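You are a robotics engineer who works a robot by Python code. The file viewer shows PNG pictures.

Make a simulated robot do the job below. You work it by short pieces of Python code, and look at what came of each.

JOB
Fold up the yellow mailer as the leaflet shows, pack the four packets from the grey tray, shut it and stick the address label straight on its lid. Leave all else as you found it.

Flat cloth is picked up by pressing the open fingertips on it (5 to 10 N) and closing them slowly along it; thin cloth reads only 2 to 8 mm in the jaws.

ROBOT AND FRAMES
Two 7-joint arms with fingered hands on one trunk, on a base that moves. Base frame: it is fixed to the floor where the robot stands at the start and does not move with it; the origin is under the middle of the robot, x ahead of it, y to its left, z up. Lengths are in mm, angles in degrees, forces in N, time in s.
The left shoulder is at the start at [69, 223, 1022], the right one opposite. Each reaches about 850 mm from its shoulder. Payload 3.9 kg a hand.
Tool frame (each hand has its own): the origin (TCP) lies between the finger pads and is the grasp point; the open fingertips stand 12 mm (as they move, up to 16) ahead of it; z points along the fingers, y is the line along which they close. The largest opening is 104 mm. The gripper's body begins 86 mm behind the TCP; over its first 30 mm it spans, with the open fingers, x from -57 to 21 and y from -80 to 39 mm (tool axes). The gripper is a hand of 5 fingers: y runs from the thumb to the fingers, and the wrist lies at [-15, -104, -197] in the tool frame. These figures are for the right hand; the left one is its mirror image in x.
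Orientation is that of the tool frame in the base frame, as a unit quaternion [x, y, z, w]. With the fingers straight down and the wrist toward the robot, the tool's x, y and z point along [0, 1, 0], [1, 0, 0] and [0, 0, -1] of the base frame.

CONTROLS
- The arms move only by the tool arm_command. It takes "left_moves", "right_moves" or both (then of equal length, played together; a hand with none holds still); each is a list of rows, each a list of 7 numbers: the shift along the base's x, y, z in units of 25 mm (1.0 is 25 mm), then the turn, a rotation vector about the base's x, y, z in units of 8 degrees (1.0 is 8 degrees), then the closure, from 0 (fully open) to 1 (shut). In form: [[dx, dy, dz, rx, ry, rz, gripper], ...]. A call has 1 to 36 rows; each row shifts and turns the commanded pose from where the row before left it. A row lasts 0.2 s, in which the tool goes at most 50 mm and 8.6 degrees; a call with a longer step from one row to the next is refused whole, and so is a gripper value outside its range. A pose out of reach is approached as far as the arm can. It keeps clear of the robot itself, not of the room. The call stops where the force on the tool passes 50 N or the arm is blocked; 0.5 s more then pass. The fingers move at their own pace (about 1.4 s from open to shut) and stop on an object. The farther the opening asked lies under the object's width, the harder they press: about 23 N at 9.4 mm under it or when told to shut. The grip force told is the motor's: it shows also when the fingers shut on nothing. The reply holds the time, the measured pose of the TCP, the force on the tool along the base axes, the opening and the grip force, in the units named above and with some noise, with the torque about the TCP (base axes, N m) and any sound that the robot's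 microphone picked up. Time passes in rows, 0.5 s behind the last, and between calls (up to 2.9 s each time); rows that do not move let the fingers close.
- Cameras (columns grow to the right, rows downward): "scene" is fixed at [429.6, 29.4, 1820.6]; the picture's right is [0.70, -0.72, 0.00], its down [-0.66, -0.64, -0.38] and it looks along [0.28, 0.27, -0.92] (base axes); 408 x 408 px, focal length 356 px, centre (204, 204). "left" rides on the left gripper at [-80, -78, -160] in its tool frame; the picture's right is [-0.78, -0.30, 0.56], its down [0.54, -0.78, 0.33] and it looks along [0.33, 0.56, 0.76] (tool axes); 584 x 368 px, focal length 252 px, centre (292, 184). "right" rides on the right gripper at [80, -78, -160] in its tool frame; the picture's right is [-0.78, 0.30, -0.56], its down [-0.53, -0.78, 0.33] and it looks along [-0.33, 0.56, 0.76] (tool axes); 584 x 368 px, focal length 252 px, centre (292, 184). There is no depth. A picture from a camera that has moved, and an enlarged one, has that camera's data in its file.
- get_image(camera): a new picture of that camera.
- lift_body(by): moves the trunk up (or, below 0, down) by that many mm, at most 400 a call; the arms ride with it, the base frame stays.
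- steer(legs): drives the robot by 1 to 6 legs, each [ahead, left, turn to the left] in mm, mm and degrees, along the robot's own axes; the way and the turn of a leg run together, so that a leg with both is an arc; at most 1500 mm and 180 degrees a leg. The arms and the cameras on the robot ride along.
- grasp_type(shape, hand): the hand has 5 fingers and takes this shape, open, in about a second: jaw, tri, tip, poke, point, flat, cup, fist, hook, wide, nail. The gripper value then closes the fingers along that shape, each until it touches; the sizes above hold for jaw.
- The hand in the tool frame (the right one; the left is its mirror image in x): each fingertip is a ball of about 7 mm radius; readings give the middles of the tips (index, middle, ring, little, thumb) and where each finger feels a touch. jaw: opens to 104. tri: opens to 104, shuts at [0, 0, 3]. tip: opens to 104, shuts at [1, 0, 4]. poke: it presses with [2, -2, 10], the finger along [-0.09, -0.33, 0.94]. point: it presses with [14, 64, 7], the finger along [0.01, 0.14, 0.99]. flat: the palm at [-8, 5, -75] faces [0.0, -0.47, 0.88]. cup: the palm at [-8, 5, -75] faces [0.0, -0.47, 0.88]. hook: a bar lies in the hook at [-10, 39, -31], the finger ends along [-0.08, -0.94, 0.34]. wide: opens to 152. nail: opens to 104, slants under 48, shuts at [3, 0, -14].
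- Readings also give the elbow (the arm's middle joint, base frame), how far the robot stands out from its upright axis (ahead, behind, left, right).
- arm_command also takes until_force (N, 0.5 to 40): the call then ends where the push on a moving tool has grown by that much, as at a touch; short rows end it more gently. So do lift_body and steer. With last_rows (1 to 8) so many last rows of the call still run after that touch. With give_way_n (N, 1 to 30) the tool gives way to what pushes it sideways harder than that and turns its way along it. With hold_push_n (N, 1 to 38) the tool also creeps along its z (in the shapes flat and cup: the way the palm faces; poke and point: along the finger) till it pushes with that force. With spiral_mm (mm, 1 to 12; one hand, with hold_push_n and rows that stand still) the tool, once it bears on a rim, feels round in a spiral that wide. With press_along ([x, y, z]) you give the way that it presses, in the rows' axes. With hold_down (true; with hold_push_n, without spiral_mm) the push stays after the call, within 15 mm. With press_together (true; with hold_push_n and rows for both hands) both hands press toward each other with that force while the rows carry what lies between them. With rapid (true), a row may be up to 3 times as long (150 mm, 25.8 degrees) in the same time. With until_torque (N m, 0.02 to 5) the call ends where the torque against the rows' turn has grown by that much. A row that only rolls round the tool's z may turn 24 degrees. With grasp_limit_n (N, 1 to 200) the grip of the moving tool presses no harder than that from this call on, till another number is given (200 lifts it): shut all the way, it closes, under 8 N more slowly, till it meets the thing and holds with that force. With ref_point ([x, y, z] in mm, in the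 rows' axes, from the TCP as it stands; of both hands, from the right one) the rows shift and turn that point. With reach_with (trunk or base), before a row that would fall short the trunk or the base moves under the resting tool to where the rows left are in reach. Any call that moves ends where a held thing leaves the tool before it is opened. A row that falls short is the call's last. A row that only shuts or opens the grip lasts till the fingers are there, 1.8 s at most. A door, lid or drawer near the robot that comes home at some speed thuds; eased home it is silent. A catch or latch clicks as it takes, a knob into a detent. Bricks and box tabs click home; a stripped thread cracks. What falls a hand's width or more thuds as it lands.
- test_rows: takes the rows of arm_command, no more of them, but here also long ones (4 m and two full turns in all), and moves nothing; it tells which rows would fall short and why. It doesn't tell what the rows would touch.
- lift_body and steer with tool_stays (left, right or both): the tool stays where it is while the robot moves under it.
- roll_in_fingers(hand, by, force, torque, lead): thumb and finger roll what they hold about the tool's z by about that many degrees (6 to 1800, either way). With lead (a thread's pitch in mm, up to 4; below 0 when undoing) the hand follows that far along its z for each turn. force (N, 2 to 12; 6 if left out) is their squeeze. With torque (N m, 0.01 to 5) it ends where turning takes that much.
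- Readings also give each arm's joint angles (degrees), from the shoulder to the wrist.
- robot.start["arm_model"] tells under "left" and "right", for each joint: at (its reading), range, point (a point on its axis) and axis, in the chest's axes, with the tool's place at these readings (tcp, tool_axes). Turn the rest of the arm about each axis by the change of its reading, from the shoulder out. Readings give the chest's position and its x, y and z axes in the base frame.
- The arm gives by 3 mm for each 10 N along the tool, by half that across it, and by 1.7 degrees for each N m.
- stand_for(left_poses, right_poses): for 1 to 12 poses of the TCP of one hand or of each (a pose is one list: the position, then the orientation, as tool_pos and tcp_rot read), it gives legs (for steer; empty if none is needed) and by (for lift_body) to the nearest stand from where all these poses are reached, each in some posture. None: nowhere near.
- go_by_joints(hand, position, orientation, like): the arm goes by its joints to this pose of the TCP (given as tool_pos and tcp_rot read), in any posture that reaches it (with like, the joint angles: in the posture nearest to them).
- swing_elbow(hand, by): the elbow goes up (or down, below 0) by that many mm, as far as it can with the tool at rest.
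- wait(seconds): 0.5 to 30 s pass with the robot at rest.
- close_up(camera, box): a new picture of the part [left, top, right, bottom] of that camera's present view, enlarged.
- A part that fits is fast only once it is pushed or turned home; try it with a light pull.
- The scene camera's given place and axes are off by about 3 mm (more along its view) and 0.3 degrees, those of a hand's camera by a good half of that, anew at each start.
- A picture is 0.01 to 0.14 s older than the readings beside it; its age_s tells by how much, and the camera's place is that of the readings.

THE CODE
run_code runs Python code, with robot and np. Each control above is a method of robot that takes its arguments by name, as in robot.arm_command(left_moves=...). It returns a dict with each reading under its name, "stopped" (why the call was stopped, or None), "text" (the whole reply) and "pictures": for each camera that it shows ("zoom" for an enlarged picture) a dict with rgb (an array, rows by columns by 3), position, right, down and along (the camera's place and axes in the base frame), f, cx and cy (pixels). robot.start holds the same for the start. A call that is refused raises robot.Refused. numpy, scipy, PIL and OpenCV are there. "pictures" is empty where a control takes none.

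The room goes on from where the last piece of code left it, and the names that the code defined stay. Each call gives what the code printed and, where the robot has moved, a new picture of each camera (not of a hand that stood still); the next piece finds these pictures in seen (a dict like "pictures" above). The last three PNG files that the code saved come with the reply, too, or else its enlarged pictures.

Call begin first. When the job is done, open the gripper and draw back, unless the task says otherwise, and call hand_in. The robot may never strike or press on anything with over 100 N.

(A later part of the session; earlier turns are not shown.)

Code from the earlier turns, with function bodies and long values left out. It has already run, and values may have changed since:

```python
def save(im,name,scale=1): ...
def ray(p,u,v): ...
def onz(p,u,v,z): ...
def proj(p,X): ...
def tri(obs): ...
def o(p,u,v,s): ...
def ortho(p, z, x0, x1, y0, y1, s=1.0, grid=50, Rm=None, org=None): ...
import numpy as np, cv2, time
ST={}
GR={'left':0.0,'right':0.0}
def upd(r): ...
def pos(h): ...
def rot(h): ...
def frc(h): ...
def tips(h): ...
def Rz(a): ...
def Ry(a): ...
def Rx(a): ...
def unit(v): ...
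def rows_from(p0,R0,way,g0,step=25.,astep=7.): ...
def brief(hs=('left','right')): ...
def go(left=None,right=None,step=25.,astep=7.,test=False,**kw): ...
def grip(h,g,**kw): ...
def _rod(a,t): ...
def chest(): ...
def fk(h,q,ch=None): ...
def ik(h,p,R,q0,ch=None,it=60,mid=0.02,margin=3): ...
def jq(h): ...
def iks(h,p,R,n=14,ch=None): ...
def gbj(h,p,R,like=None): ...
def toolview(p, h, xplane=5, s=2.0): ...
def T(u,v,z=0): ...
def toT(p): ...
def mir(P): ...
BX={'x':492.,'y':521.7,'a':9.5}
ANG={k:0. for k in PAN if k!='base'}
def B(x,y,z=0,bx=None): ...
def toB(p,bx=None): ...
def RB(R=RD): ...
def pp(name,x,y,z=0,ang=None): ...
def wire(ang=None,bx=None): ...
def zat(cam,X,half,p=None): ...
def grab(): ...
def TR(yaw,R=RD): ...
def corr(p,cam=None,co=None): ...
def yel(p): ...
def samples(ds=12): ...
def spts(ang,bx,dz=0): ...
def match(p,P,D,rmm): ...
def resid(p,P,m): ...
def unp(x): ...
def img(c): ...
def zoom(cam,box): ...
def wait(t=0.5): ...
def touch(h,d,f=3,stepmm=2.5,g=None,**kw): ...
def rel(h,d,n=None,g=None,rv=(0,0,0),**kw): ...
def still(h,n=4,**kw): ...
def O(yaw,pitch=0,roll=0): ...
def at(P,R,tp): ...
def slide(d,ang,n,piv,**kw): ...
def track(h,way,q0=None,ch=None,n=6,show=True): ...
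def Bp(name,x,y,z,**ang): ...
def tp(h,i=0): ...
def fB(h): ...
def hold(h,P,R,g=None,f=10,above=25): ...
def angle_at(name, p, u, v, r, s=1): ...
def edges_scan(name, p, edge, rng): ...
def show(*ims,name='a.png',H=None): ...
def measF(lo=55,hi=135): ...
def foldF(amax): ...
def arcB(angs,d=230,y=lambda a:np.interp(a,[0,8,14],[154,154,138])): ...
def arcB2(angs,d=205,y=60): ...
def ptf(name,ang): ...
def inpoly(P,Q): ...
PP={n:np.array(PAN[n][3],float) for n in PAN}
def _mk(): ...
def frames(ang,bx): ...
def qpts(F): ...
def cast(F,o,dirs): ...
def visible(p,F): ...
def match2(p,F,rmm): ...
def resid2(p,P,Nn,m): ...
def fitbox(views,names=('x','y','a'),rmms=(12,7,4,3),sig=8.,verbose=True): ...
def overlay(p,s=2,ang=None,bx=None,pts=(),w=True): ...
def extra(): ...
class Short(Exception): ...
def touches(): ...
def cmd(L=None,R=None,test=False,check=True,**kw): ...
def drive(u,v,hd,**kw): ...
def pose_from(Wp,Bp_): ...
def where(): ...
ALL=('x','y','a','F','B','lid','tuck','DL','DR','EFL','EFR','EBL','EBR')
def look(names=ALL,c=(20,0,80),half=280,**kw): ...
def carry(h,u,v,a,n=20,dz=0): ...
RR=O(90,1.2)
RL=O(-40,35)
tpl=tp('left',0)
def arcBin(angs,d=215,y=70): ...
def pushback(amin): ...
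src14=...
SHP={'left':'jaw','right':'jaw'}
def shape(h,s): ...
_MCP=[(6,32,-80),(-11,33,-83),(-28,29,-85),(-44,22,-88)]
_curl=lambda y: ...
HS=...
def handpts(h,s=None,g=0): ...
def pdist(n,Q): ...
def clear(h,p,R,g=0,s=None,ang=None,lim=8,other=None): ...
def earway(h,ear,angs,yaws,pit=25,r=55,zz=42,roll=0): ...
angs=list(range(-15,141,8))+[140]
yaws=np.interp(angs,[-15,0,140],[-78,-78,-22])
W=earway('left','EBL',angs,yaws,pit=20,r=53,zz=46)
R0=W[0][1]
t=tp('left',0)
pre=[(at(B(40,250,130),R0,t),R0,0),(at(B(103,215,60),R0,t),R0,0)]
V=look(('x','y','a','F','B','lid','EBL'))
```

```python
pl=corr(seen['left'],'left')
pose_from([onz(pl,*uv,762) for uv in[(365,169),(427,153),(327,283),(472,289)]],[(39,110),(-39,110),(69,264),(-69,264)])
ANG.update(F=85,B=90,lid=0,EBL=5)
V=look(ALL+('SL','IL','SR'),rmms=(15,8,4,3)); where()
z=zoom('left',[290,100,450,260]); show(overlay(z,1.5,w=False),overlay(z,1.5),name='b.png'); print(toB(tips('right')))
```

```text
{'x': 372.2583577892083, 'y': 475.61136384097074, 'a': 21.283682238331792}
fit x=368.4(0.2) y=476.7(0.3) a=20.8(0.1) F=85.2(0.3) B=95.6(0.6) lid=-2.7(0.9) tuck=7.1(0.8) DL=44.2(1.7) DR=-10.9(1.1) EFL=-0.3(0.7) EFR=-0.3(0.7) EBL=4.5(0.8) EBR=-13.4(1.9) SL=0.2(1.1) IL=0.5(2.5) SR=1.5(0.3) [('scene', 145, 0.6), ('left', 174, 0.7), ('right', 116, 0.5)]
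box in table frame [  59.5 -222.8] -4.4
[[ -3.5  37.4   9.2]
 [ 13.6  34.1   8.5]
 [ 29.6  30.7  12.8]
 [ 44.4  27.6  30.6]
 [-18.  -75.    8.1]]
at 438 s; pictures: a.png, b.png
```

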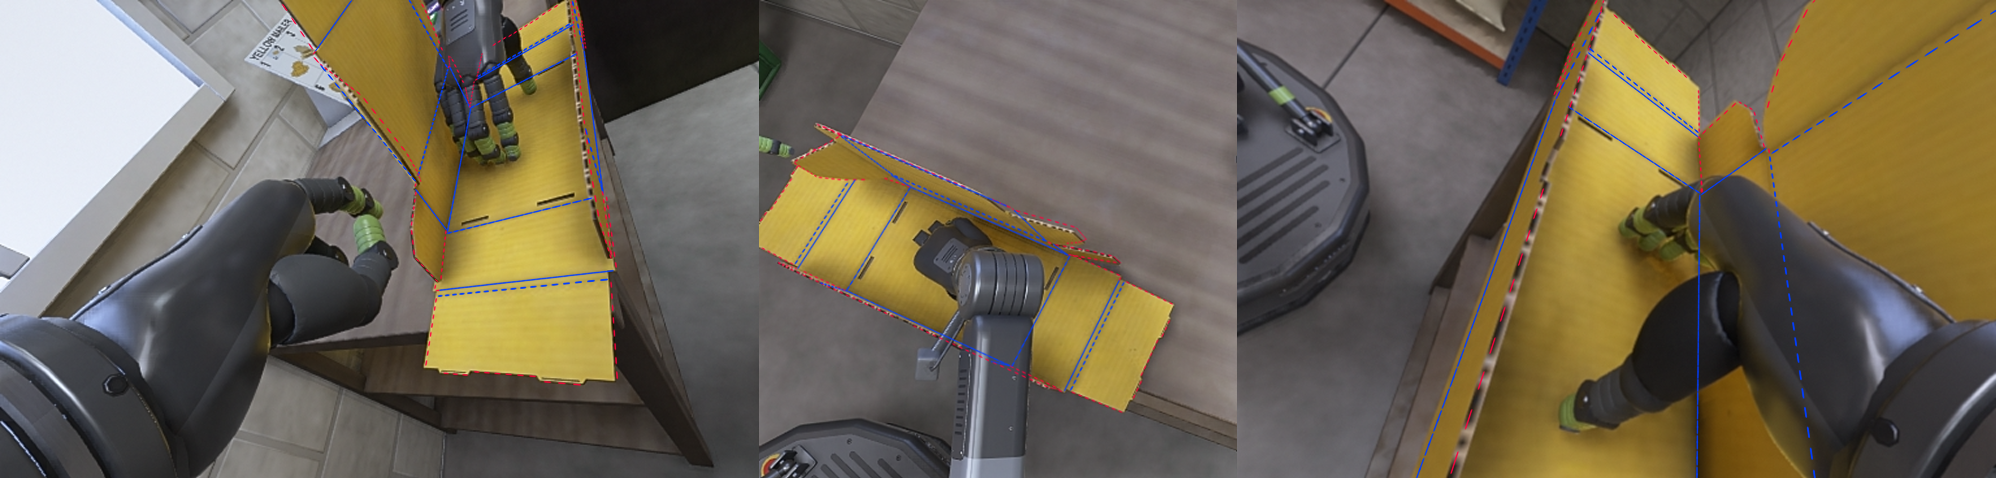

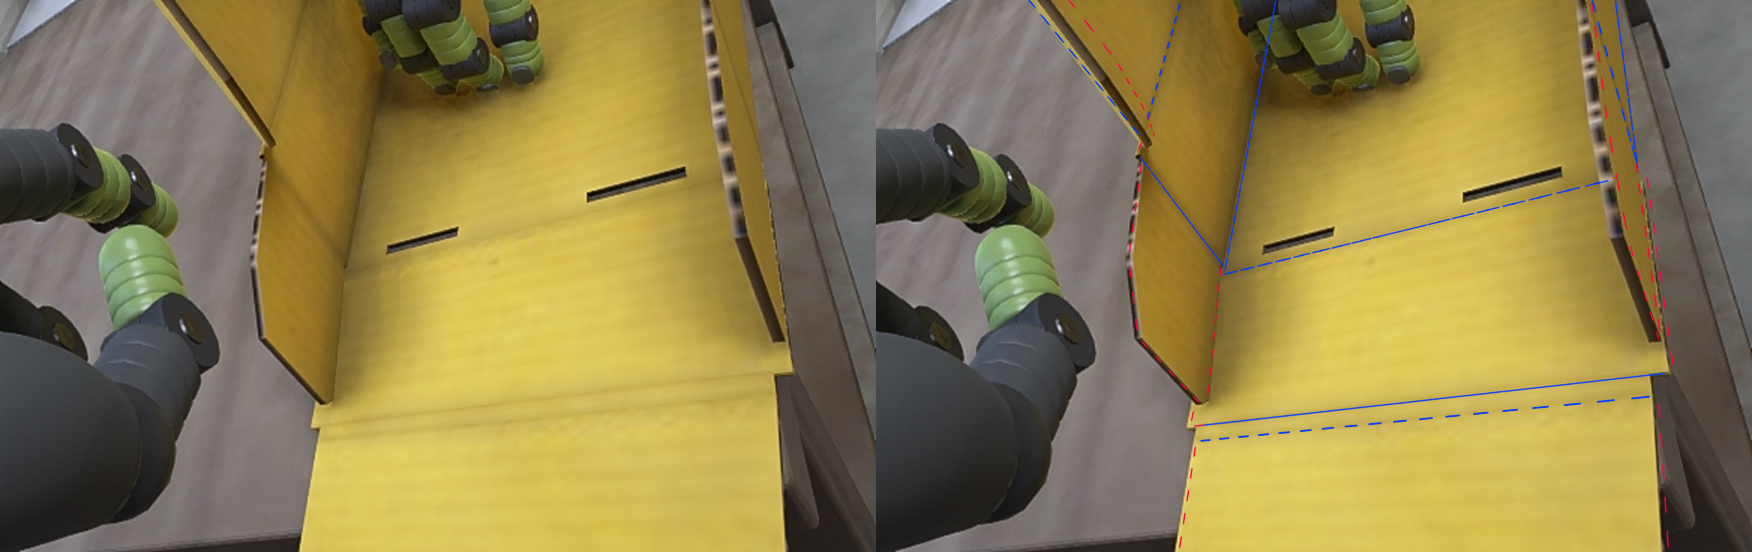

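```python
rel('right',[0,0,14])
hold('right',B(-25,-40,12),O(90,1.2),0.1,f=20,above=8)
RL=O(-45,35); tpl=tp('left',0)
go(left=[(at(B(-30,200,170),RL,tpl),RL,0),(at(B(0,60,145),RL,tpl),RL,0)])
ANG.update(B=82,lid=-2,DL=30,tuck=1)
def pushback(amin):
    go(left=arcBin(np.linspace(104,amin,10),y=60)+[(None,None,None,2)],step=10)
    go(left=arcBin(np.linspace(amin,100,5),y=60)+[(at(B(-40,220,170),RL,tpl),RL,0)],step=15)
    V=[zat('scene',B(40,0,100),280),img('left'),img('right')]
    fitbox(V,('B','lid','DL'),rmms=(25,12,6,4),sig=20); look()
pushback(64)
def earway(h,ear,angs,yaws,pits,zzs,rs=53):
    s=1 if ear[2]=='L' else -1; t=tp(h,0); W=[]; rs=np.broadcast_to(rs,len(angs))
    for a,yw,pit,zz,r in zip(angs,yaws,pits,zzs,rs):
        fx=(74+zz)*(1 if ear[1]=='B' else -1); R=O(yw,pit); P=pp(ear,fx,s*(113.5+r),-9.5,{ear:a,ear[1]:88}); W.append((at(B(*P),R,t),R,0))
    return W
angs=np.array([-22,-10,0,15,30,45,60,75,90,105,120,140])
I=lambda xs,ys: np.interp(angs,xs,ys)
W=earway('left','EBL',angs,I([0,45,140],[-85,-78,-22]),I([0,140],[22,20]),I([45,85],[14,46]))
for a,w in zip(angs,W): print(a,clear('left',w[0],w[1],ang={'EBL':max(a,4),'B':88},lim=10))
```

```text
right p [358.  431.5 773.9] F [-0.9 -1.3 19.1] T [-0.14, -0.08, -0.01] w 93.8 gf 0.0 J [ 60  25 -55  73  90 -81 -70]
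fit B=76.4(0.6) lid=-1.8(0.9) DL=29.7(1.1) [('scene', 170, 1.0), ('left', 219, 1.7), ('right', 145, 1.2)]
fit x=369.3(0.2) y=477.6(0.2) a=21.2(0.1) F=86.0(0.3) B=77.3(0.8) lid=-2.9(1.2) tuck=1.9(1.0) DL=27.9(1.2) DR=-11.5(1.0) EFL=0.7(0.7) EFR=-0.9(0.8) EBL=4.0(0.9) EBR=-8.5(1.2) [('scene', 173, 0.6), ('left', 217, 1.0), ('right', 155, 0.8)]
-22 table/index3:8
-10 table/index3:8
0 EBL/index2:2 EBL/index3:3 EBL/index1:3 SL/index3:7 table/index3:8
15 EBL/index3:-1 EBL/index2:-1 EBL/index1:2 SL/index3:6 table/index3:9
30 EBL/index3:-2 EBL/index2:-1 EBL/index1:6 SL/index3:6 table/index3:9 IL/middle2:10
45 EBL/index3:-2 EBL/index2:0 SL/index3:7 EBL/index1:10 table/index3:10
60 EBL/index3:-3 EBL/index2:0
75 EBL/index3:-3 EBL/index2:0
90 EBL/index3:-3 EBL/index2:0
105 EBL/index3:-3 EBL/index2:0
120 EBL/index3:-3 EBL/index2:1
140 EBL/index3:-3 EBL/index2:1
at 455 s; pictures: scene, right, left, a.png
```

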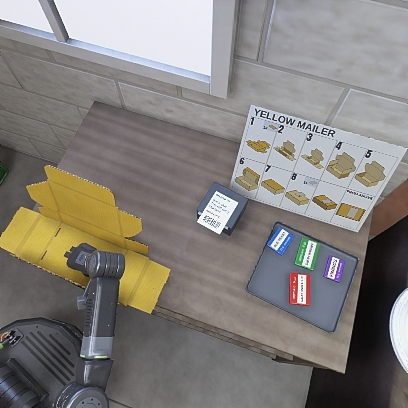

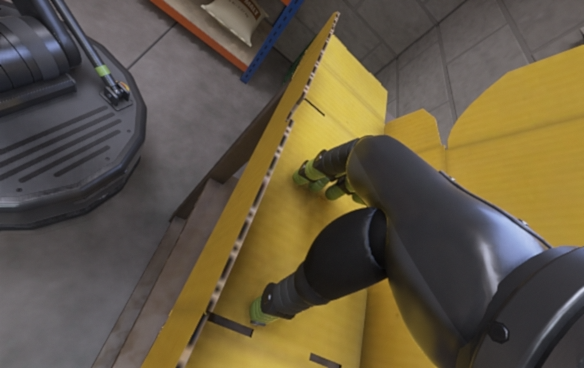

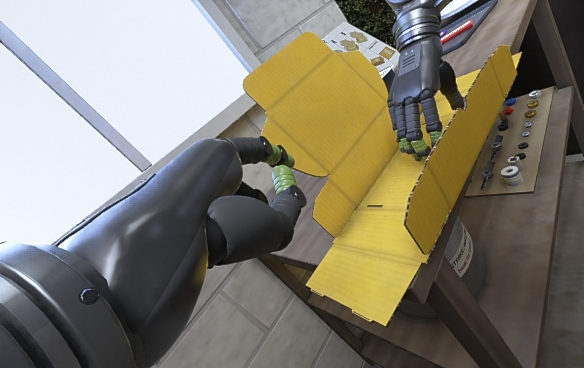

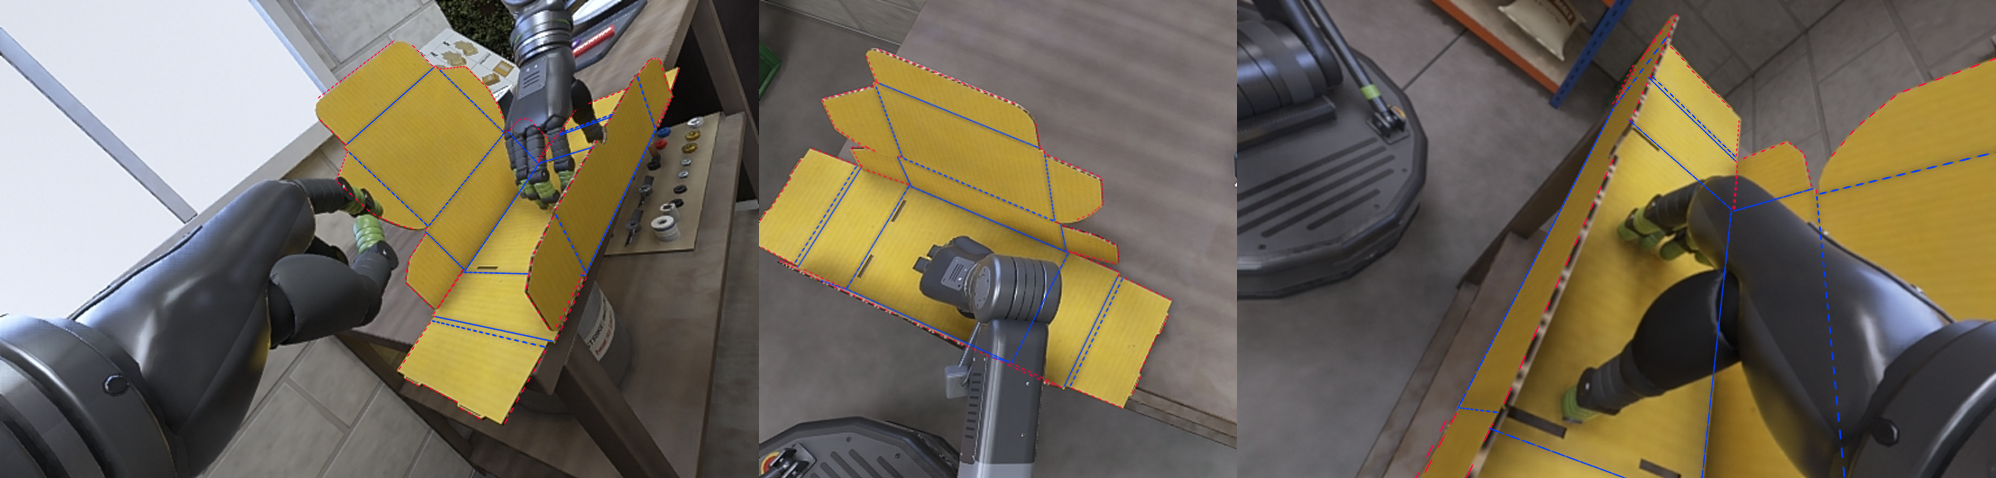

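```python
angs=np.arange(-24,141,6.); angs[-1]=140
I=lambda xs,ys: np.interp(angs,xs,ys)
W=earway('left','EBL',angs,I([0,45,140],[-92,-82,-22]),I([0,140],[22,20]),I([48,90],[14,46]),55)
R0=W[0][1]; t=tp('left',0)
pre=[(at(B(60,260,130),R0,t),R0,0),(at(B(112,215,50),R0,t),R0,0)]
for w in pre+W[:1]: print(clear('left',w[0],w[1]))
go(left=pre+W[:1],step=20); print(toB(tips('left')[0]),toB(W[0][0]+R0.apply(t)))
k=13
r=go(left=W[1:k]+[(None,None,None,3)],step=6,until_force=6); print(angs[k-1],r['stopped'],fB('left'),toB(tips('left')[0])); touches()
ANG.update(EBL=48,B=85)
V=look(('x','y','a','F','B','lid','EBL'),c=(30,80,40),half=200)
```

```text
table/index3:8
[105.8 158.2  12.3] [105.5 159.9  12.4]
48.0 None [0.7 1.  0.2] [ 40.1 160.4  12.6]
['left_touch: [[-19.2, 65.7, 6.7], -, -, -, -]', 'right_touch: [-, [-7.8, 56.5, 10.7], -, -, [0.4, -58.8, 8.5]]']
fit x=370.1(0.3) y=477.1(0.4) a=21.3(0.1) F=85.2(0.3) B=86.1(0.4) lid=-2.5(0.6) EBL=46.0(0.9) [('scene', 114, 0.5), ('left', 79, 0.9), ('right', 139, 0.6)]
at 465 s; pictures: scene, left, a.png
```

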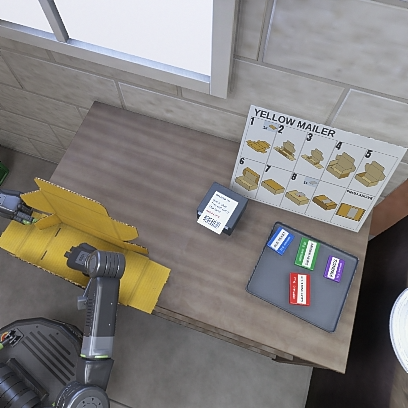

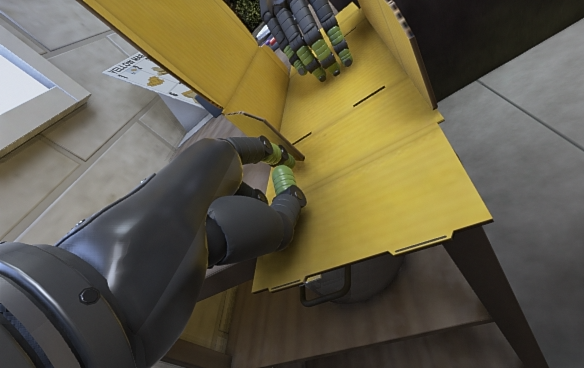

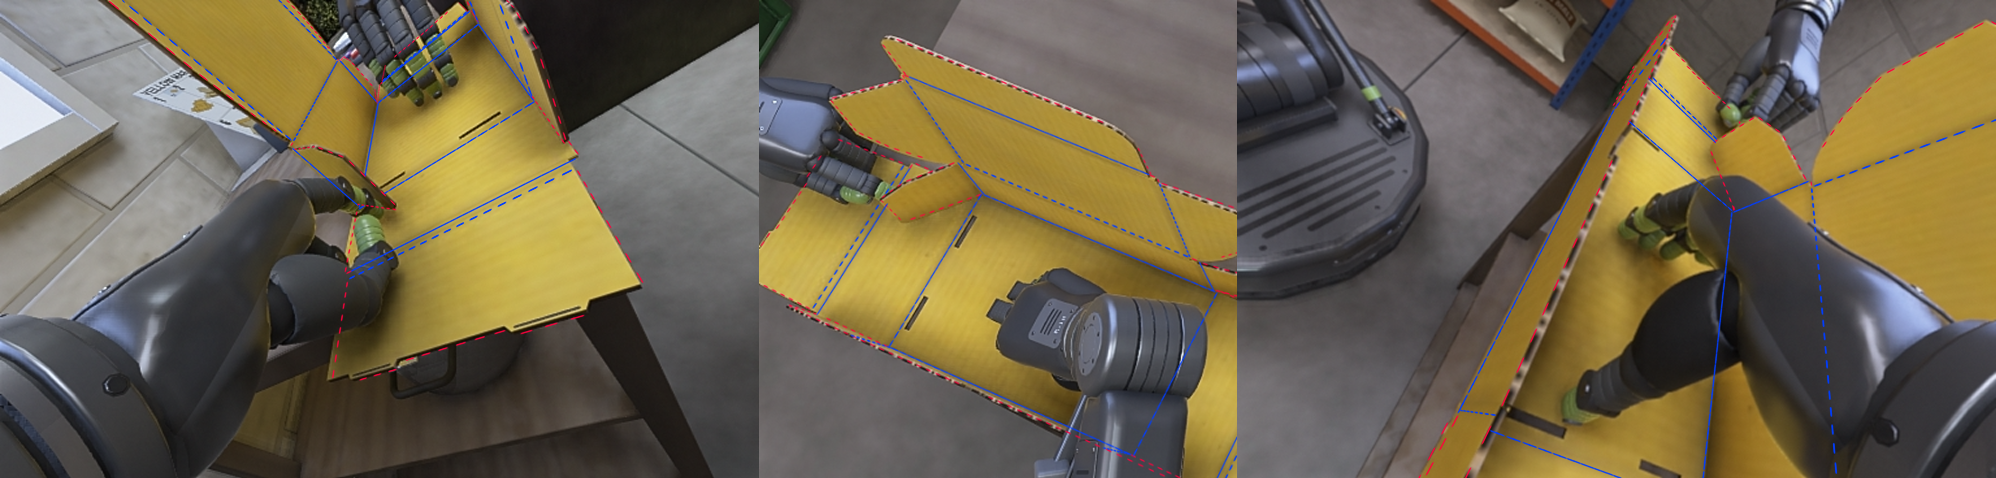

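```python
W=earway('left','EBL',angs,I([0,45,140],[-92,-82,-28]),I([0,48,140],[22,21,12]),I([48,100],[14,38]),I([48,140],[55,52]))
for a,w in list(zip(angs,W))[k::3]: print(a,clear('left',w[0],w[1],ang={'EBL':a,'B':np.interp(a,[60,140],[90,80])},lim=10))
r=go(left=W[k:]+[(None,None,None,3)],step=6,until_force=6); print(r['stopped'],fB('left'),toB(tips('left')[0])); touches()
ANG.update(EBL=132,B=78)
V=look(('x','y','a','F','B','lid','EBL'),c=(30,80,40),half=200)
```

```text
54.0 EBL/index3:-2 EBL/index2:1
72.0 EBL/index3:-3 EBL/index2:0
90.0 EBL/index3:-3 EBL/index2:-1
108.0 EBL/index3:-2 EBL/index2:0
126.0 EBL/index3:-1 EBL/index2:2
None [-0.8 -0.3  0.9] [35.4 75.4 40.2]
['left_touch: [[-19.0, 66.9, 5.4], -, -, -, -]', 'right_touch: [-, [-7.2, 56.0, 11.2], -, -, [2.1, -62.2, 7.6]]']
fit x=369.4(0.3) y=477.4(0.4) a=21.3(0.1) F=86.1(0.3) B=79.0(0.5) lid=-2.1(0.7) EBL=140.4(2.6) [('scene', 126, 0.6), ('left', 123, 0.7), ('right', 137, 0.8)]
at 473 s; pictures: scene, left, a.png
```

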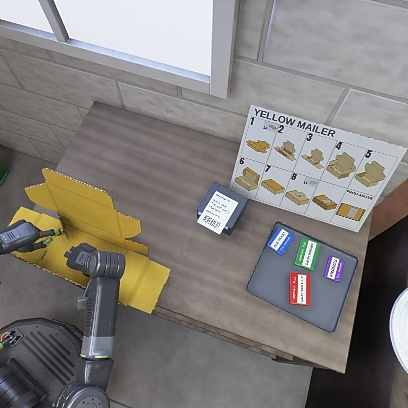

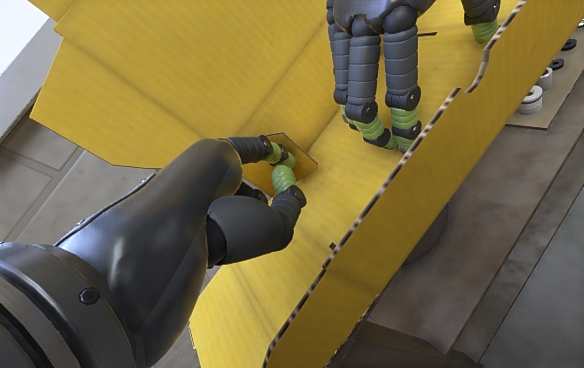

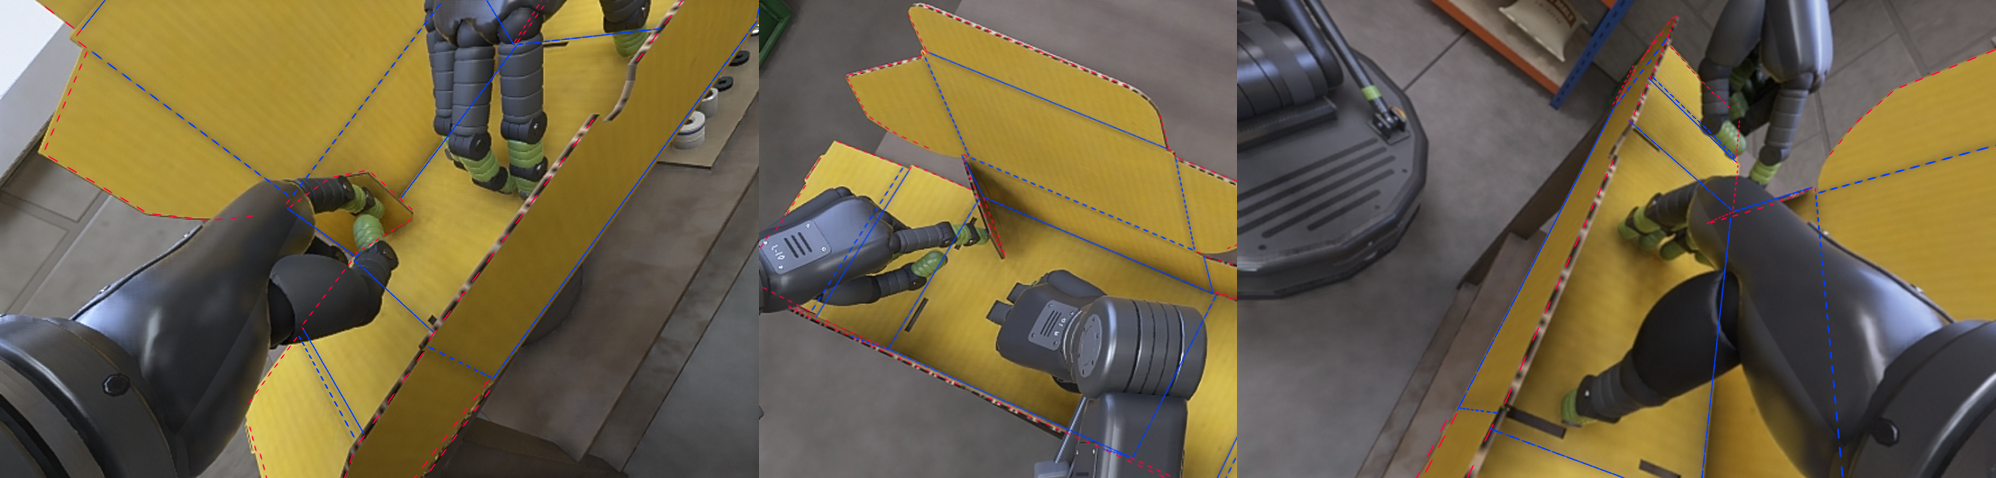

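```python
t=tp('left',0)
go(left=[W[i] for i in(-3,-5,-7,-9,-11)]+[(at(B(-10,190,135),O(-50,20),t),O(-50,20),0)],step=12)
ANG.update(EBL=95,B=83)
V=look(('x','y','a','F','B','lid','EBL','EFL'),c=(30,80,40),half=200)
W=earway('left','EFL',angs,I([0,45,140],[-55,-70,-100]),I([0,48,140],[22,21,12]),I([48,100],[14,38]),I([48,140],[55,52]))
for a,w in list(zip(angs,W))[::3]+[(140,W[-1])]: print(a,clear('left',w[0],w[1],ang={'EFL':max(a,0),'F':np.interp(a,[60,140],[90,80])},lim=10))
R0=W[0][1]
pre=[(at(B(-90,230,130),R0,t),R0,0),(at(B(-110,200,60),R0,t),R0,0)]
track('left',pre+W[::6])
```

```text
fit x=369.7(0.2) y=477.9(0.3) a=21.3(0.1) F=85.9(0.3) B=79.2(0.4) lid=-2.3(0.6) EBL=100.3(0.9) EFL=0.5(0.6) [('scene', 133, 0.9), ('left', 199, 0.9), ('right', 150, 0.7)]
-24.0 
-6.0 EFL/index3:6 EFL/index2:7
12.0 EFL/index3:0 EFL/index2:1 SL/index3:6 table/index3:9
30.0 EFL/index3:-1 EFL/index2:1 SL/index3:7 table/index3:10
48.0 EFL/index3:-2 EFL/index2:1 SL/index3:7
66.0 EFL/index3:-2 EFL/index2:0
84.0 EFL/index3:-3 EFL/index2:-1
102.0 EFL/index3:-3 EFL/index2:0
120.0 EFL/index3:-2 EFL/index2:1
140.0 EFL/index3:1 EFL/index2:4
140 EFL/index3:1 EFL/index2:4
   ([-29, 64, 17, 141, 59, -37, 3], np.float64(23.8), 991)
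   ([-22, 54, -4, 140, 42, -35, 2], np.float64(21.2), 933)
   ([-7, 54, -28, 133, 21, -32, 19], np.float64(0.0), 915)
   ([11, 65, -43, 127, 28, -22, 23], np.float64(0.0), 964)
   ([35, 65, -60, 114, 81, -20, -26], np.float64(0.0), 983)
   ([32, 49, -38, 104, 88, -49, -43], np.float64(0.0), 921)
   ([42, 40, -42, 96, 89, -62, -49], np.float64(0.0), 916)
at 478 s; pictures: scene, left, a.png
```

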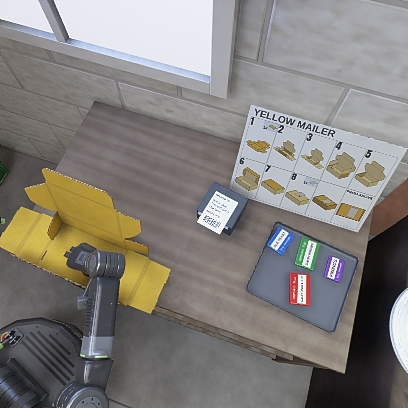

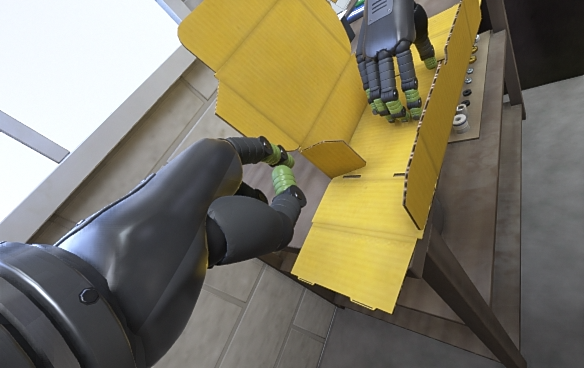

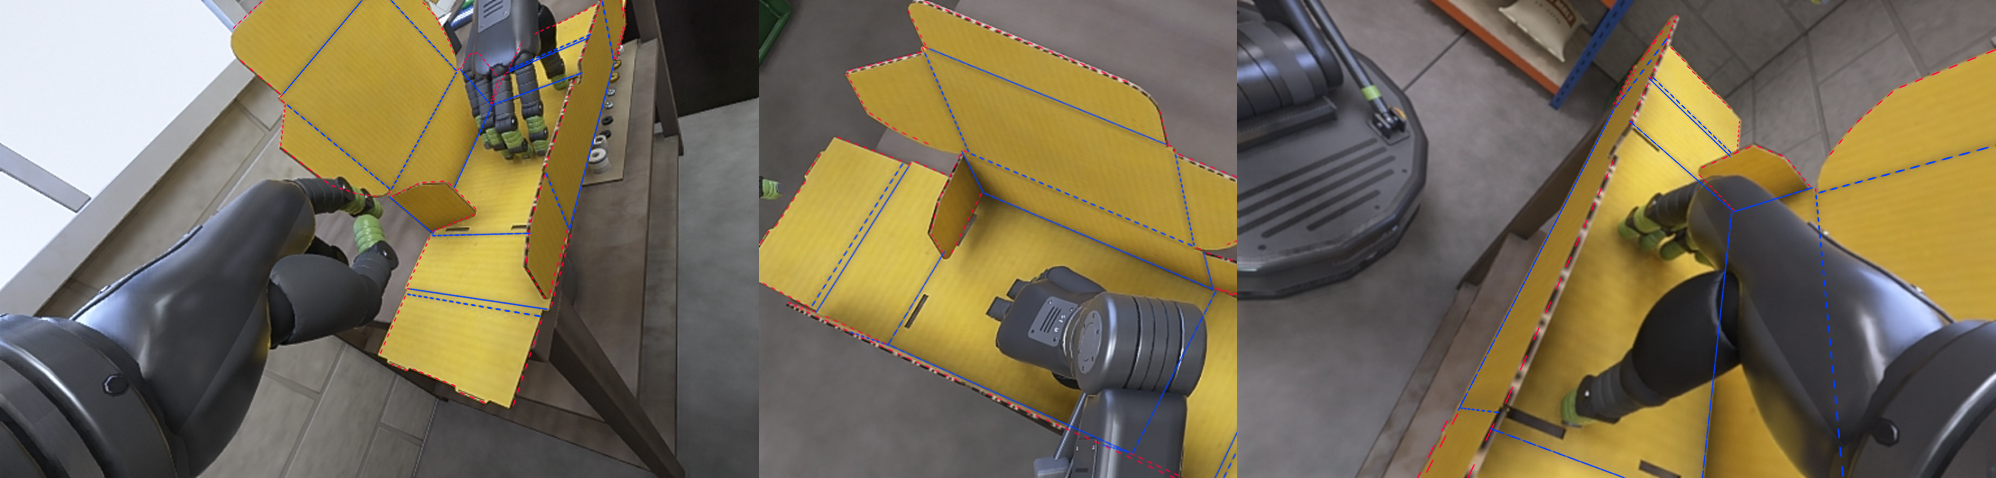

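```python
angs=np.arange(-24,136,6.); angs[-1]=134
W=earway('left','EFL',angs,I([0,45,134],[-72,-78,-100]),I([0,48,134],[20,20,12]),I([48,100],[14,38]),I([48,134],[55,52]))
R0=W[0][1]
pre=[(at(B(-50,240,115),R0,t),R0,0),(at(B(-105,225,75),R0,t),R0,0),(at(B(-112,200,35),R0,t),R0,0)]
for w in pre+W[:1]: print(clear('left',w[0],w[1]))
go(left=pre+W[:1],step=20); print(toB(tips('left')[0]),toB(W[0][0]+R0.apply(t)))
r=go(left=W[1:]+[(None,None,None,3)],step=7,until_force=6); print(r['stopped'],fB('left'),toB(tips('left')[0])); touches()
ANG.update(EFL=132,F=82)
V=look(('x','y','a','F','B','lid','EFL'),c=(0,80,40),half=200)
```

```text
[-103.3  157.3   12.2] [-107.8  158.2   13.2]
None [ 0.8  1.1 -0.4] [-33.   83.1  41.1]
['left_touch: [[-19.5, 69.0, 5.3], -, -, -, -]', 'right_touch: [-, [-7.8, 56.2, 10.5], -, -, [1.6, -61.5, 8.0]]']
fit x=369.6(0.3) y=477.5(0.4) a=21.2(0.1) F=83.5(0.4) B=79.2(0.5) lid=-2.3(0.7) EFL=135.6(1.5) [('scene', 101, 0.5), ('left', 96, 1.0), ('right', 117, 0.8)]
at 491 s; pictures: scene, left, a.png
```

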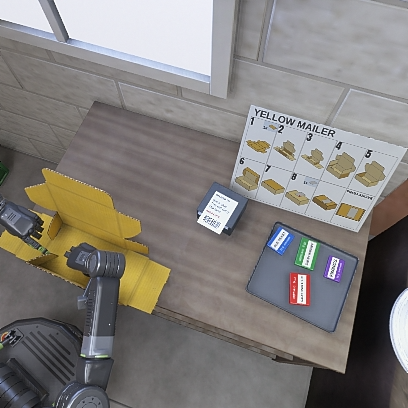

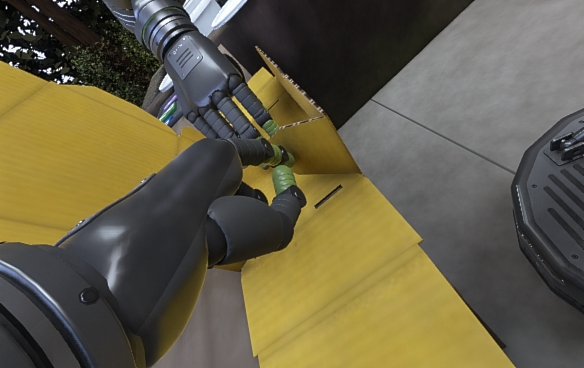

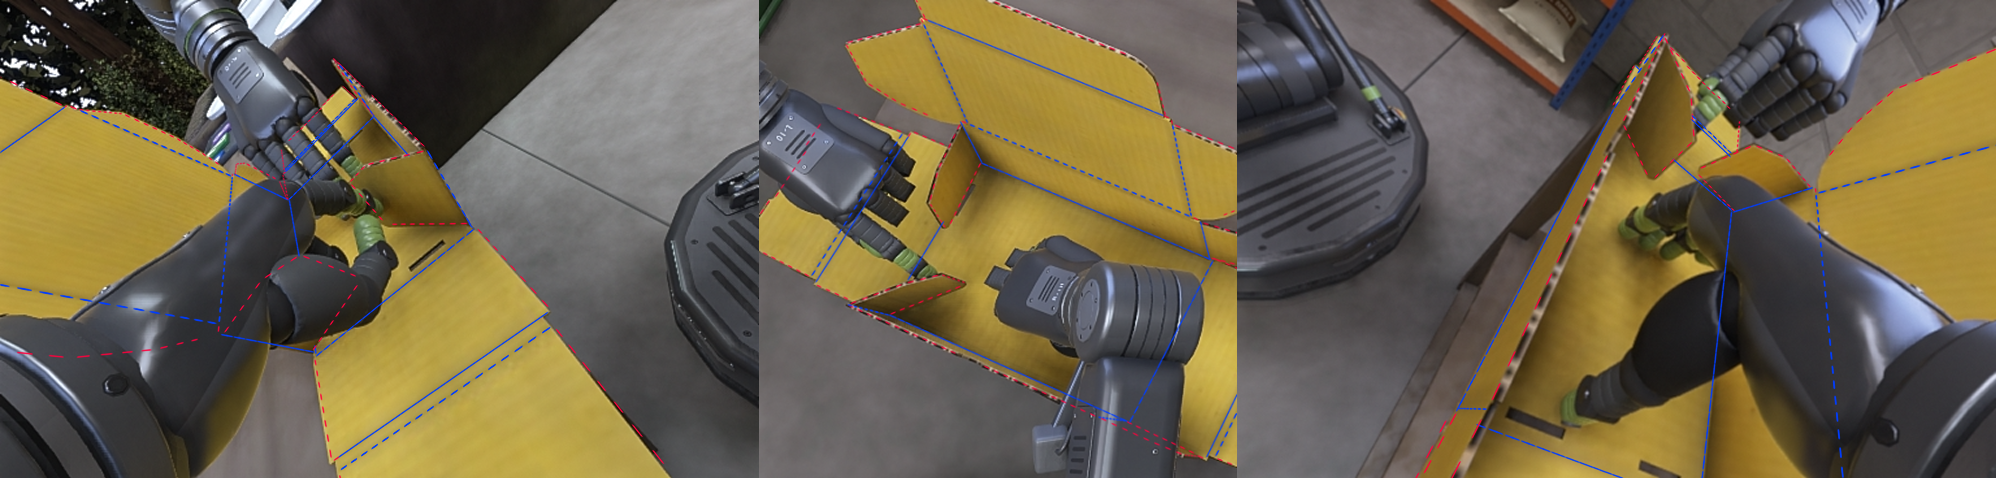

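```python
go(left=[W[i] for i in(-3,-5,-7,-9,-11)]+[(at(B(-20,200,135),O(-70,15),t),O(-70,15),0)],step=12)
ANG.update(EFL=96,F=85)
rel('right',[0,0,100])
RR=O(0,0); P=Bp('F',-124,-40,0)
go(right=[(P+[0,0,75],RR,0.55)])
go(right=[(P,RR,0.55)],step=12)
grip('right',1,grasp_limit_n=15); still('right',2)
carry('right',100,-205,-15,n=24)
grip('right',0.55,grasp_limit_n=200)
rel('right',[0,0,75])
shape('right','point'); shape('left','jaw')
go(left=[(B(-10,250,150),O(-60,10),0)],right=[(B(-40,-300,150),O(45,15),0)])
V=look(); where()
```

```text
STOPPED stopped in row 3 (right hand): the held thing left the tool; the commanded pose is now the measured one
fit x=398.0(0.1) y=501.6(0.3) a=2.1(0.1) F=89.0(0.3) B=81.2(0.7) lid=-1.5(1.0) tuck=1.0(1.0) DL=27.0(0.8) DR=-9.9(1.0) EFL=96.4(15.5) EFR=-1.1(0.5) EBL=104.4(2.2) EBR=-9.3(1.0) [('scene', 148, 0.8), ('left', 213, 0.8), ('right', 196, 0.6)]
box in table frame [  96.8 -212.9] -23.1
at 522 s; pictures: scene, right, left, a.png
```

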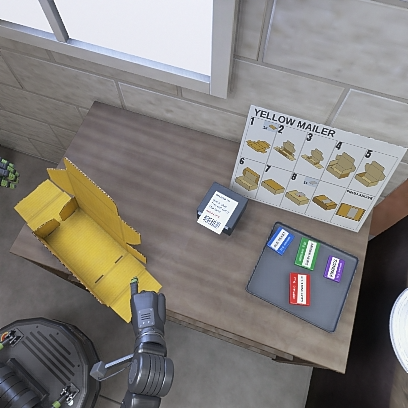

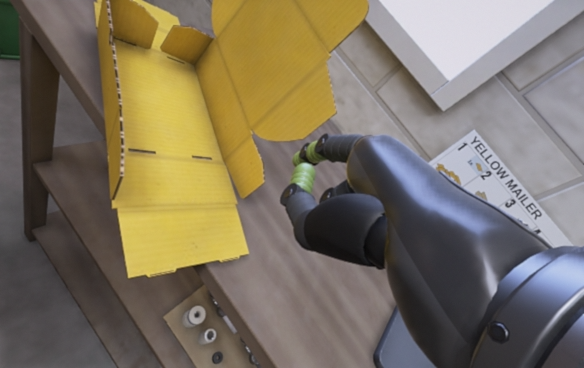

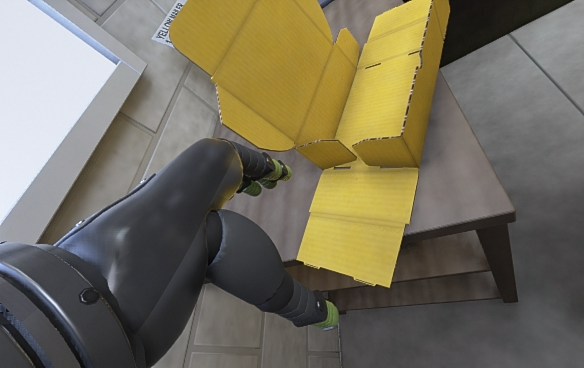

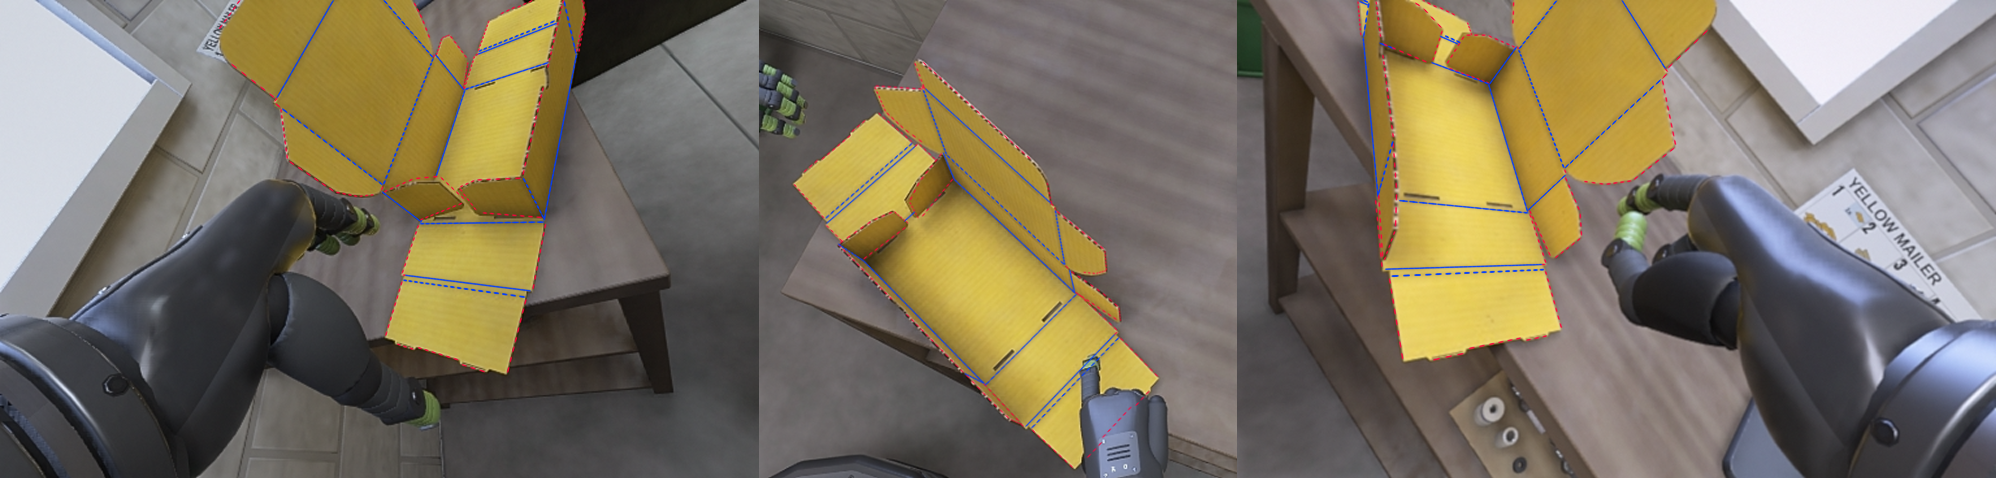

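```python
src15=r'''
class Stop(Exception): pass
_cmd0=cmd
def cmd(L=None,R=None,test=False,ok=False,**kw):
    r=_cmd0(L,R,test=test,**kw)
    if not test and r['stopped'] and not ok and 'as much as was asked' not in r['stopped']: raise Stop(r['stopped'])
    return r
def release(h,g=0.55):
    grip(h,g,grasp_limit_n=200,ok=True); still(h,3,ok=True)
def earway(h,ear,angs,yaws,pits,zzs,rs=53):
    s=1 if ear[2]=='L' else -1; t=tp(h,0); W=[]; rs=np.broadcast_to(rs,len(angs))
    for a,yw,pit,zz,r in zip(angs,yaws,pits,zzs,rs):
        fx=(74+zz)*(1 if ear[1]=='B' else -1); R=O(yw,pit); P=pp(ear,fx,s*(113.5+r),-9.5,{ear:a,ear[1]:88}); W.append((at(B(*P),R,t),R,0))
    return W
'''
open('lib.py','a').write(src15); exec(src15)
drive(-365,-50,-20,tool_stays='both')
RL=O(-90,1.2)
go(left=[(B(-20,120,150),O(-75,3),0.1),(B(-15,22,110),RL,0.1)])
print(clear('left',B(-15,22,12),RL,0.1))
hold('left',B(-15,22,12),RL,0.1,f=20,above=15); print(toB(tips('left')))
t=tp('right',0); print(t)
angs=np.arange(-34,132,6.); angs[-1]=131
WB=earway('right','EBR',angs,I([0,45,131],[88,80,30]),I([0,48,131],[22,21,12]),I([48,100],[14,38]),I([48,131],[55,52]))
for a,w in list(zip(angs,WB))[::3]: print(a,clear('right',w[0],w[1],ang={'EBR':max(a,-9),'B':np.interp(a,[0,60,140],[82,88,80])},lim=10))
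R0=WB[0][1]
pre=[(at(B(60,-270,120),R0,t),R0,0),(at(B(122,-215,50),R0,t),R0,0)]
for w in pre: print(clear('right',w[0],w[1]))
go(right=pre+WB[:1],test=True)
```

```text
robot at [-367.2  -47.7] -19.6
base/thumb3:0 base/middle3:1 base/index3:2 table/thumb3:3 base/ring3:5
left p [385.9 523.1 773.3] F [-1.9  1.2 20.8] T [0.06, -0.07, 0.01] w 91.6 gf 0.0 J [ 53  21 -50  84  76 -77 -50]
[[-17.8 -30.9   8.7]
 [ -0.1 -30.7   9.4]
 [ 15.7 -31.9  12.2]
 [ 31.1 -31.8  30.1]
 [-11.2  78.9   7.9]]
[12.9 61.8 -0.2]
-34.0 table/index3:8 EBR/thumb3:10
-16.0 EBR/index1:-2 EBR/index2:-2 EBR/index3:3 table/index3:8 EBR/thumb3:8
2.0 EBR/index2:-5 EBR/index1:-4 EBR/index3:-3 SR/index3:5 table/index3:9
20.0 EBR/index2:-3 EBR/index3:-2 EBR/index1:2 SR/index3:5 table/index3:9
38.0 EBR/index3:-2 EBR/index2:-1 SR/index3:6 EBR/index1:7 IR/middle2:8 IR/middle3:9
56.0 EBR/index3:-2 EBR/index2:0
74.0 EBR/index3:-3 EBR/index2:-1
92.0 EBR/index3:-3 EBR/index2:0
110.0 EBR/index3:-2 EBR/index2:1
131.0 EBR/index3:0 EBR/index2:3


right hand would fall short: row 11 (row 11: the arm is stretched; short by 17.0 mm and 0.0 degrees; another posture of the arm reaches the last pose; with reach_with the robot looks for a place from which the rows are in reach)
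at 534 s; pictures: scene, right, left
```

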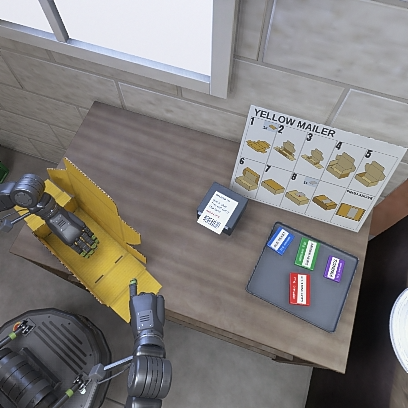

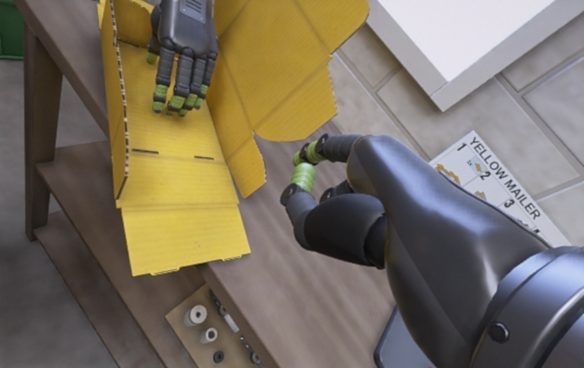

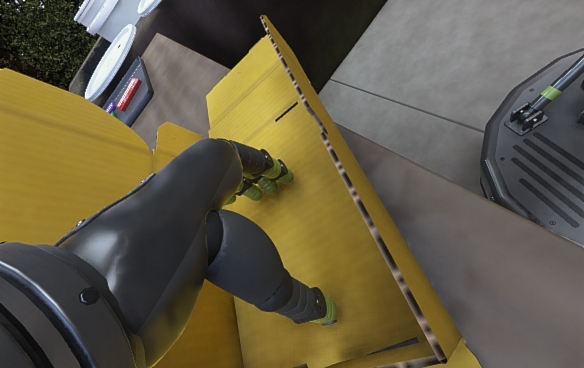

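```python
rel('left',[0,0,20])
drive(-365,-150,-6,tool_stays='both'); brief()
print(clear('left',B(10,22,12),RL,0.1,ang={'B':90,'lid':-2}))
hold('left',B(10,22,12),RL,0.1,f=20,above=10)
V=look(('x','y','a','F','B','lid','EBR','EFR','DR'),c=(0,-50,40),half=220)
WB=earway('right','EBR',angs,I([0,45,131],[98,84,30]),I([0,48,131],[22,21,12]),I([48,100],[14,38]),I([48,131],[56,52]))
R0=WB[0][1]
pre=[(at(B(60,-270,120),R0,t),R0,0),(at(B(122,-215,50),R0,t),R0,0)]
for w in pre+WB[:1]: print(clear('right',w[0],w[1]))
go(right=pre+WB,test=True)
```

```text
robot at [-362.3 -146.6] -5.9
left p [385.1 523.  780.5] F [-0.3 -1.   1. ] T [0.0, 0.0, 0.01] w 95.0 gf 0.0 J [ 55  18 -51  82  81 -84 -59]
right p [407.4 206.8 913.4] F [0.7 0.  0.3] T [0.0, 0.01, -0.01] w 96.1 gf 0.0 J [ 19 110 -34 134  95 -10  -4]
DL/wrist:-18 base/thumb3:0 base/middle3:1 base/index3:2 table/thumb3:3 lid/wrist:3
left p [408.4 522.6 773.2] F [-2.4  4.1 21.1] T [-0.06, -0.06, -0.04] w 92.0 gf 0.0 J [ 56  16 -51  75  81 -83 -64]
fit x=398.1(0.2) y=501.7(0.3) a=2.1(0.1) F=89.0(0.3) B=81.3(0.7) lid=-1.6(1.0) EBR=-9.1(0.8) EFR=-1.4(0.7) DR=-9.9(0.8) [('scene', 111, 0.7), ('left', 72, 0.7), ('right', 181, 0.7)]


table/index3:8
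every row is in reach
at 544 s; pictures: scene, right, left, a.png
```

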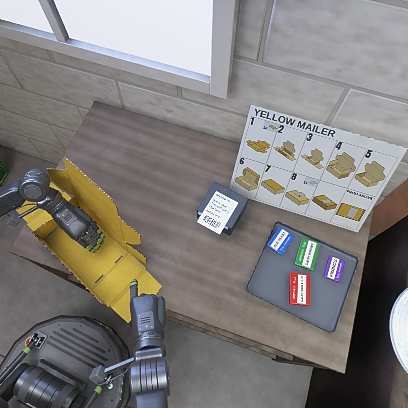

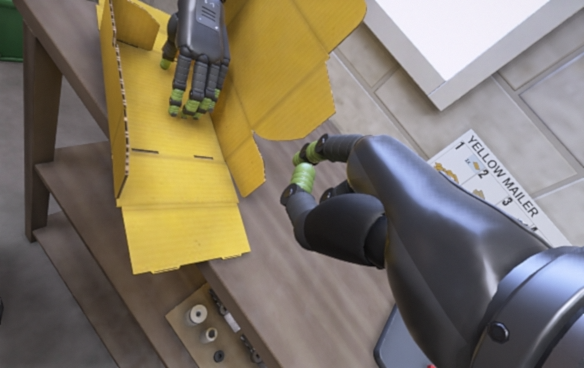

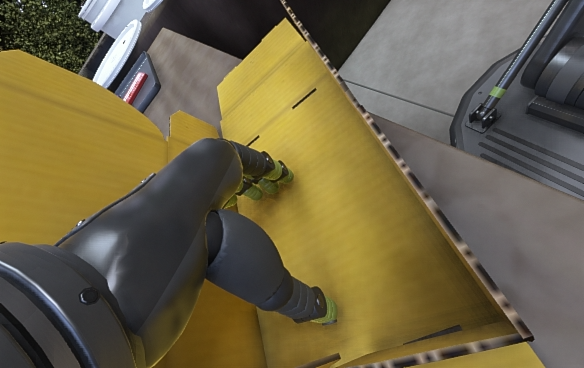

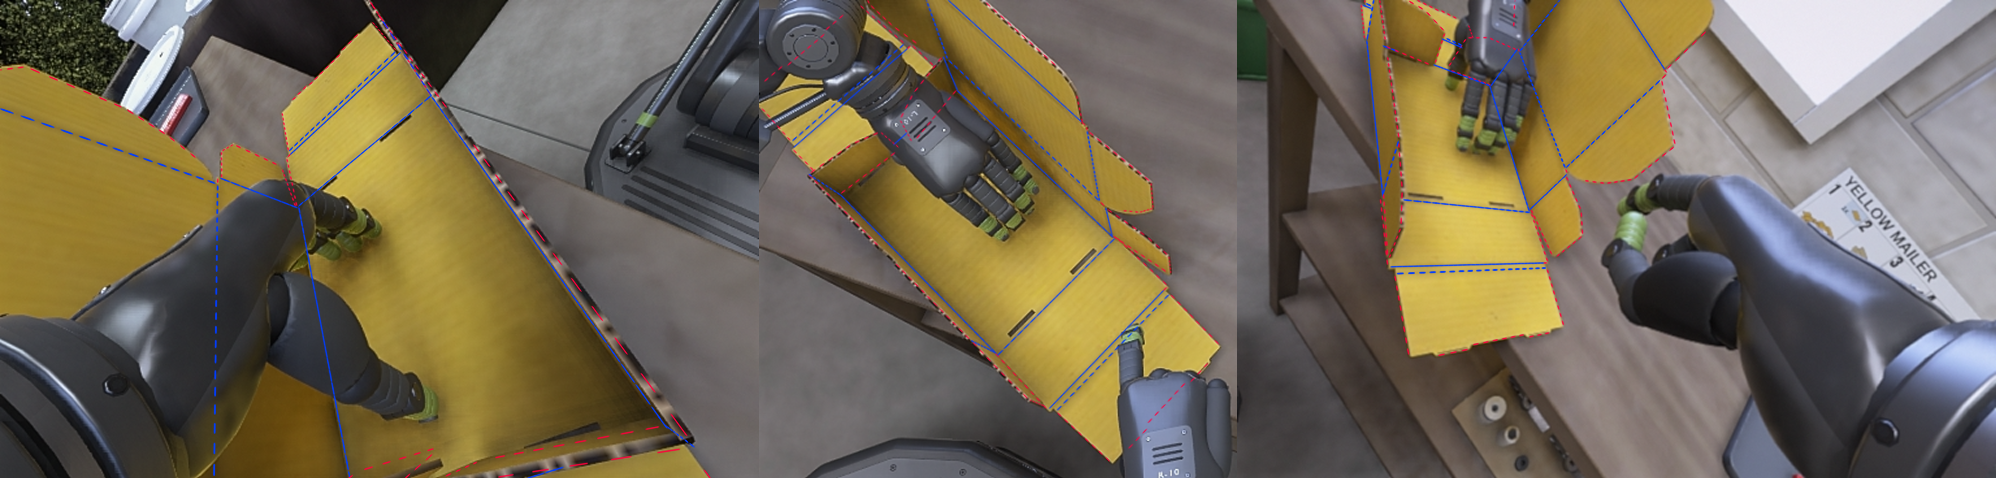

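```python
go(right=pre+WB[:1],step=20); print(toB(tips('right')[0]),toB(WB[0][0]+R0.apply(t)))
r=go(right=WB[1:]+[(None,None,None,3)],step=7,until_force=6); print(r['stopped'],fB('right'),toB(tips('right')[0])); touches()
ANG.update(EBR=130,B=80)
V=look(('x','y','a','F','B','lid','EBR'),c=(0,-60,40),half=200)
```

```text
[ 115.4 -153.4   10.9] [ 113.7 -154.6   12.1]
None [-0.7 -0.5  0.3] [ 28.7 -86.9  41.1]
['left_touch: [-, [7.2, 55.5, 10.5], -, -, [-3.0, -61.1, 7.9]]', 'right_touch: [[18.6, 69.1, 5.2], -, -, -, -]']
fit x=397.7(0.3) y=500.9(0.3) a=2.2(0.1) F=89.0(0.3) B=80.7(0.6) lid=-0.2(0.9) EBR=127.4(1.3) [('scene', 125, 0.6), ('left', 50, 0.6), ('right', 132, 0.9)]
at 561 s; pictures: scene, right, a.png
```

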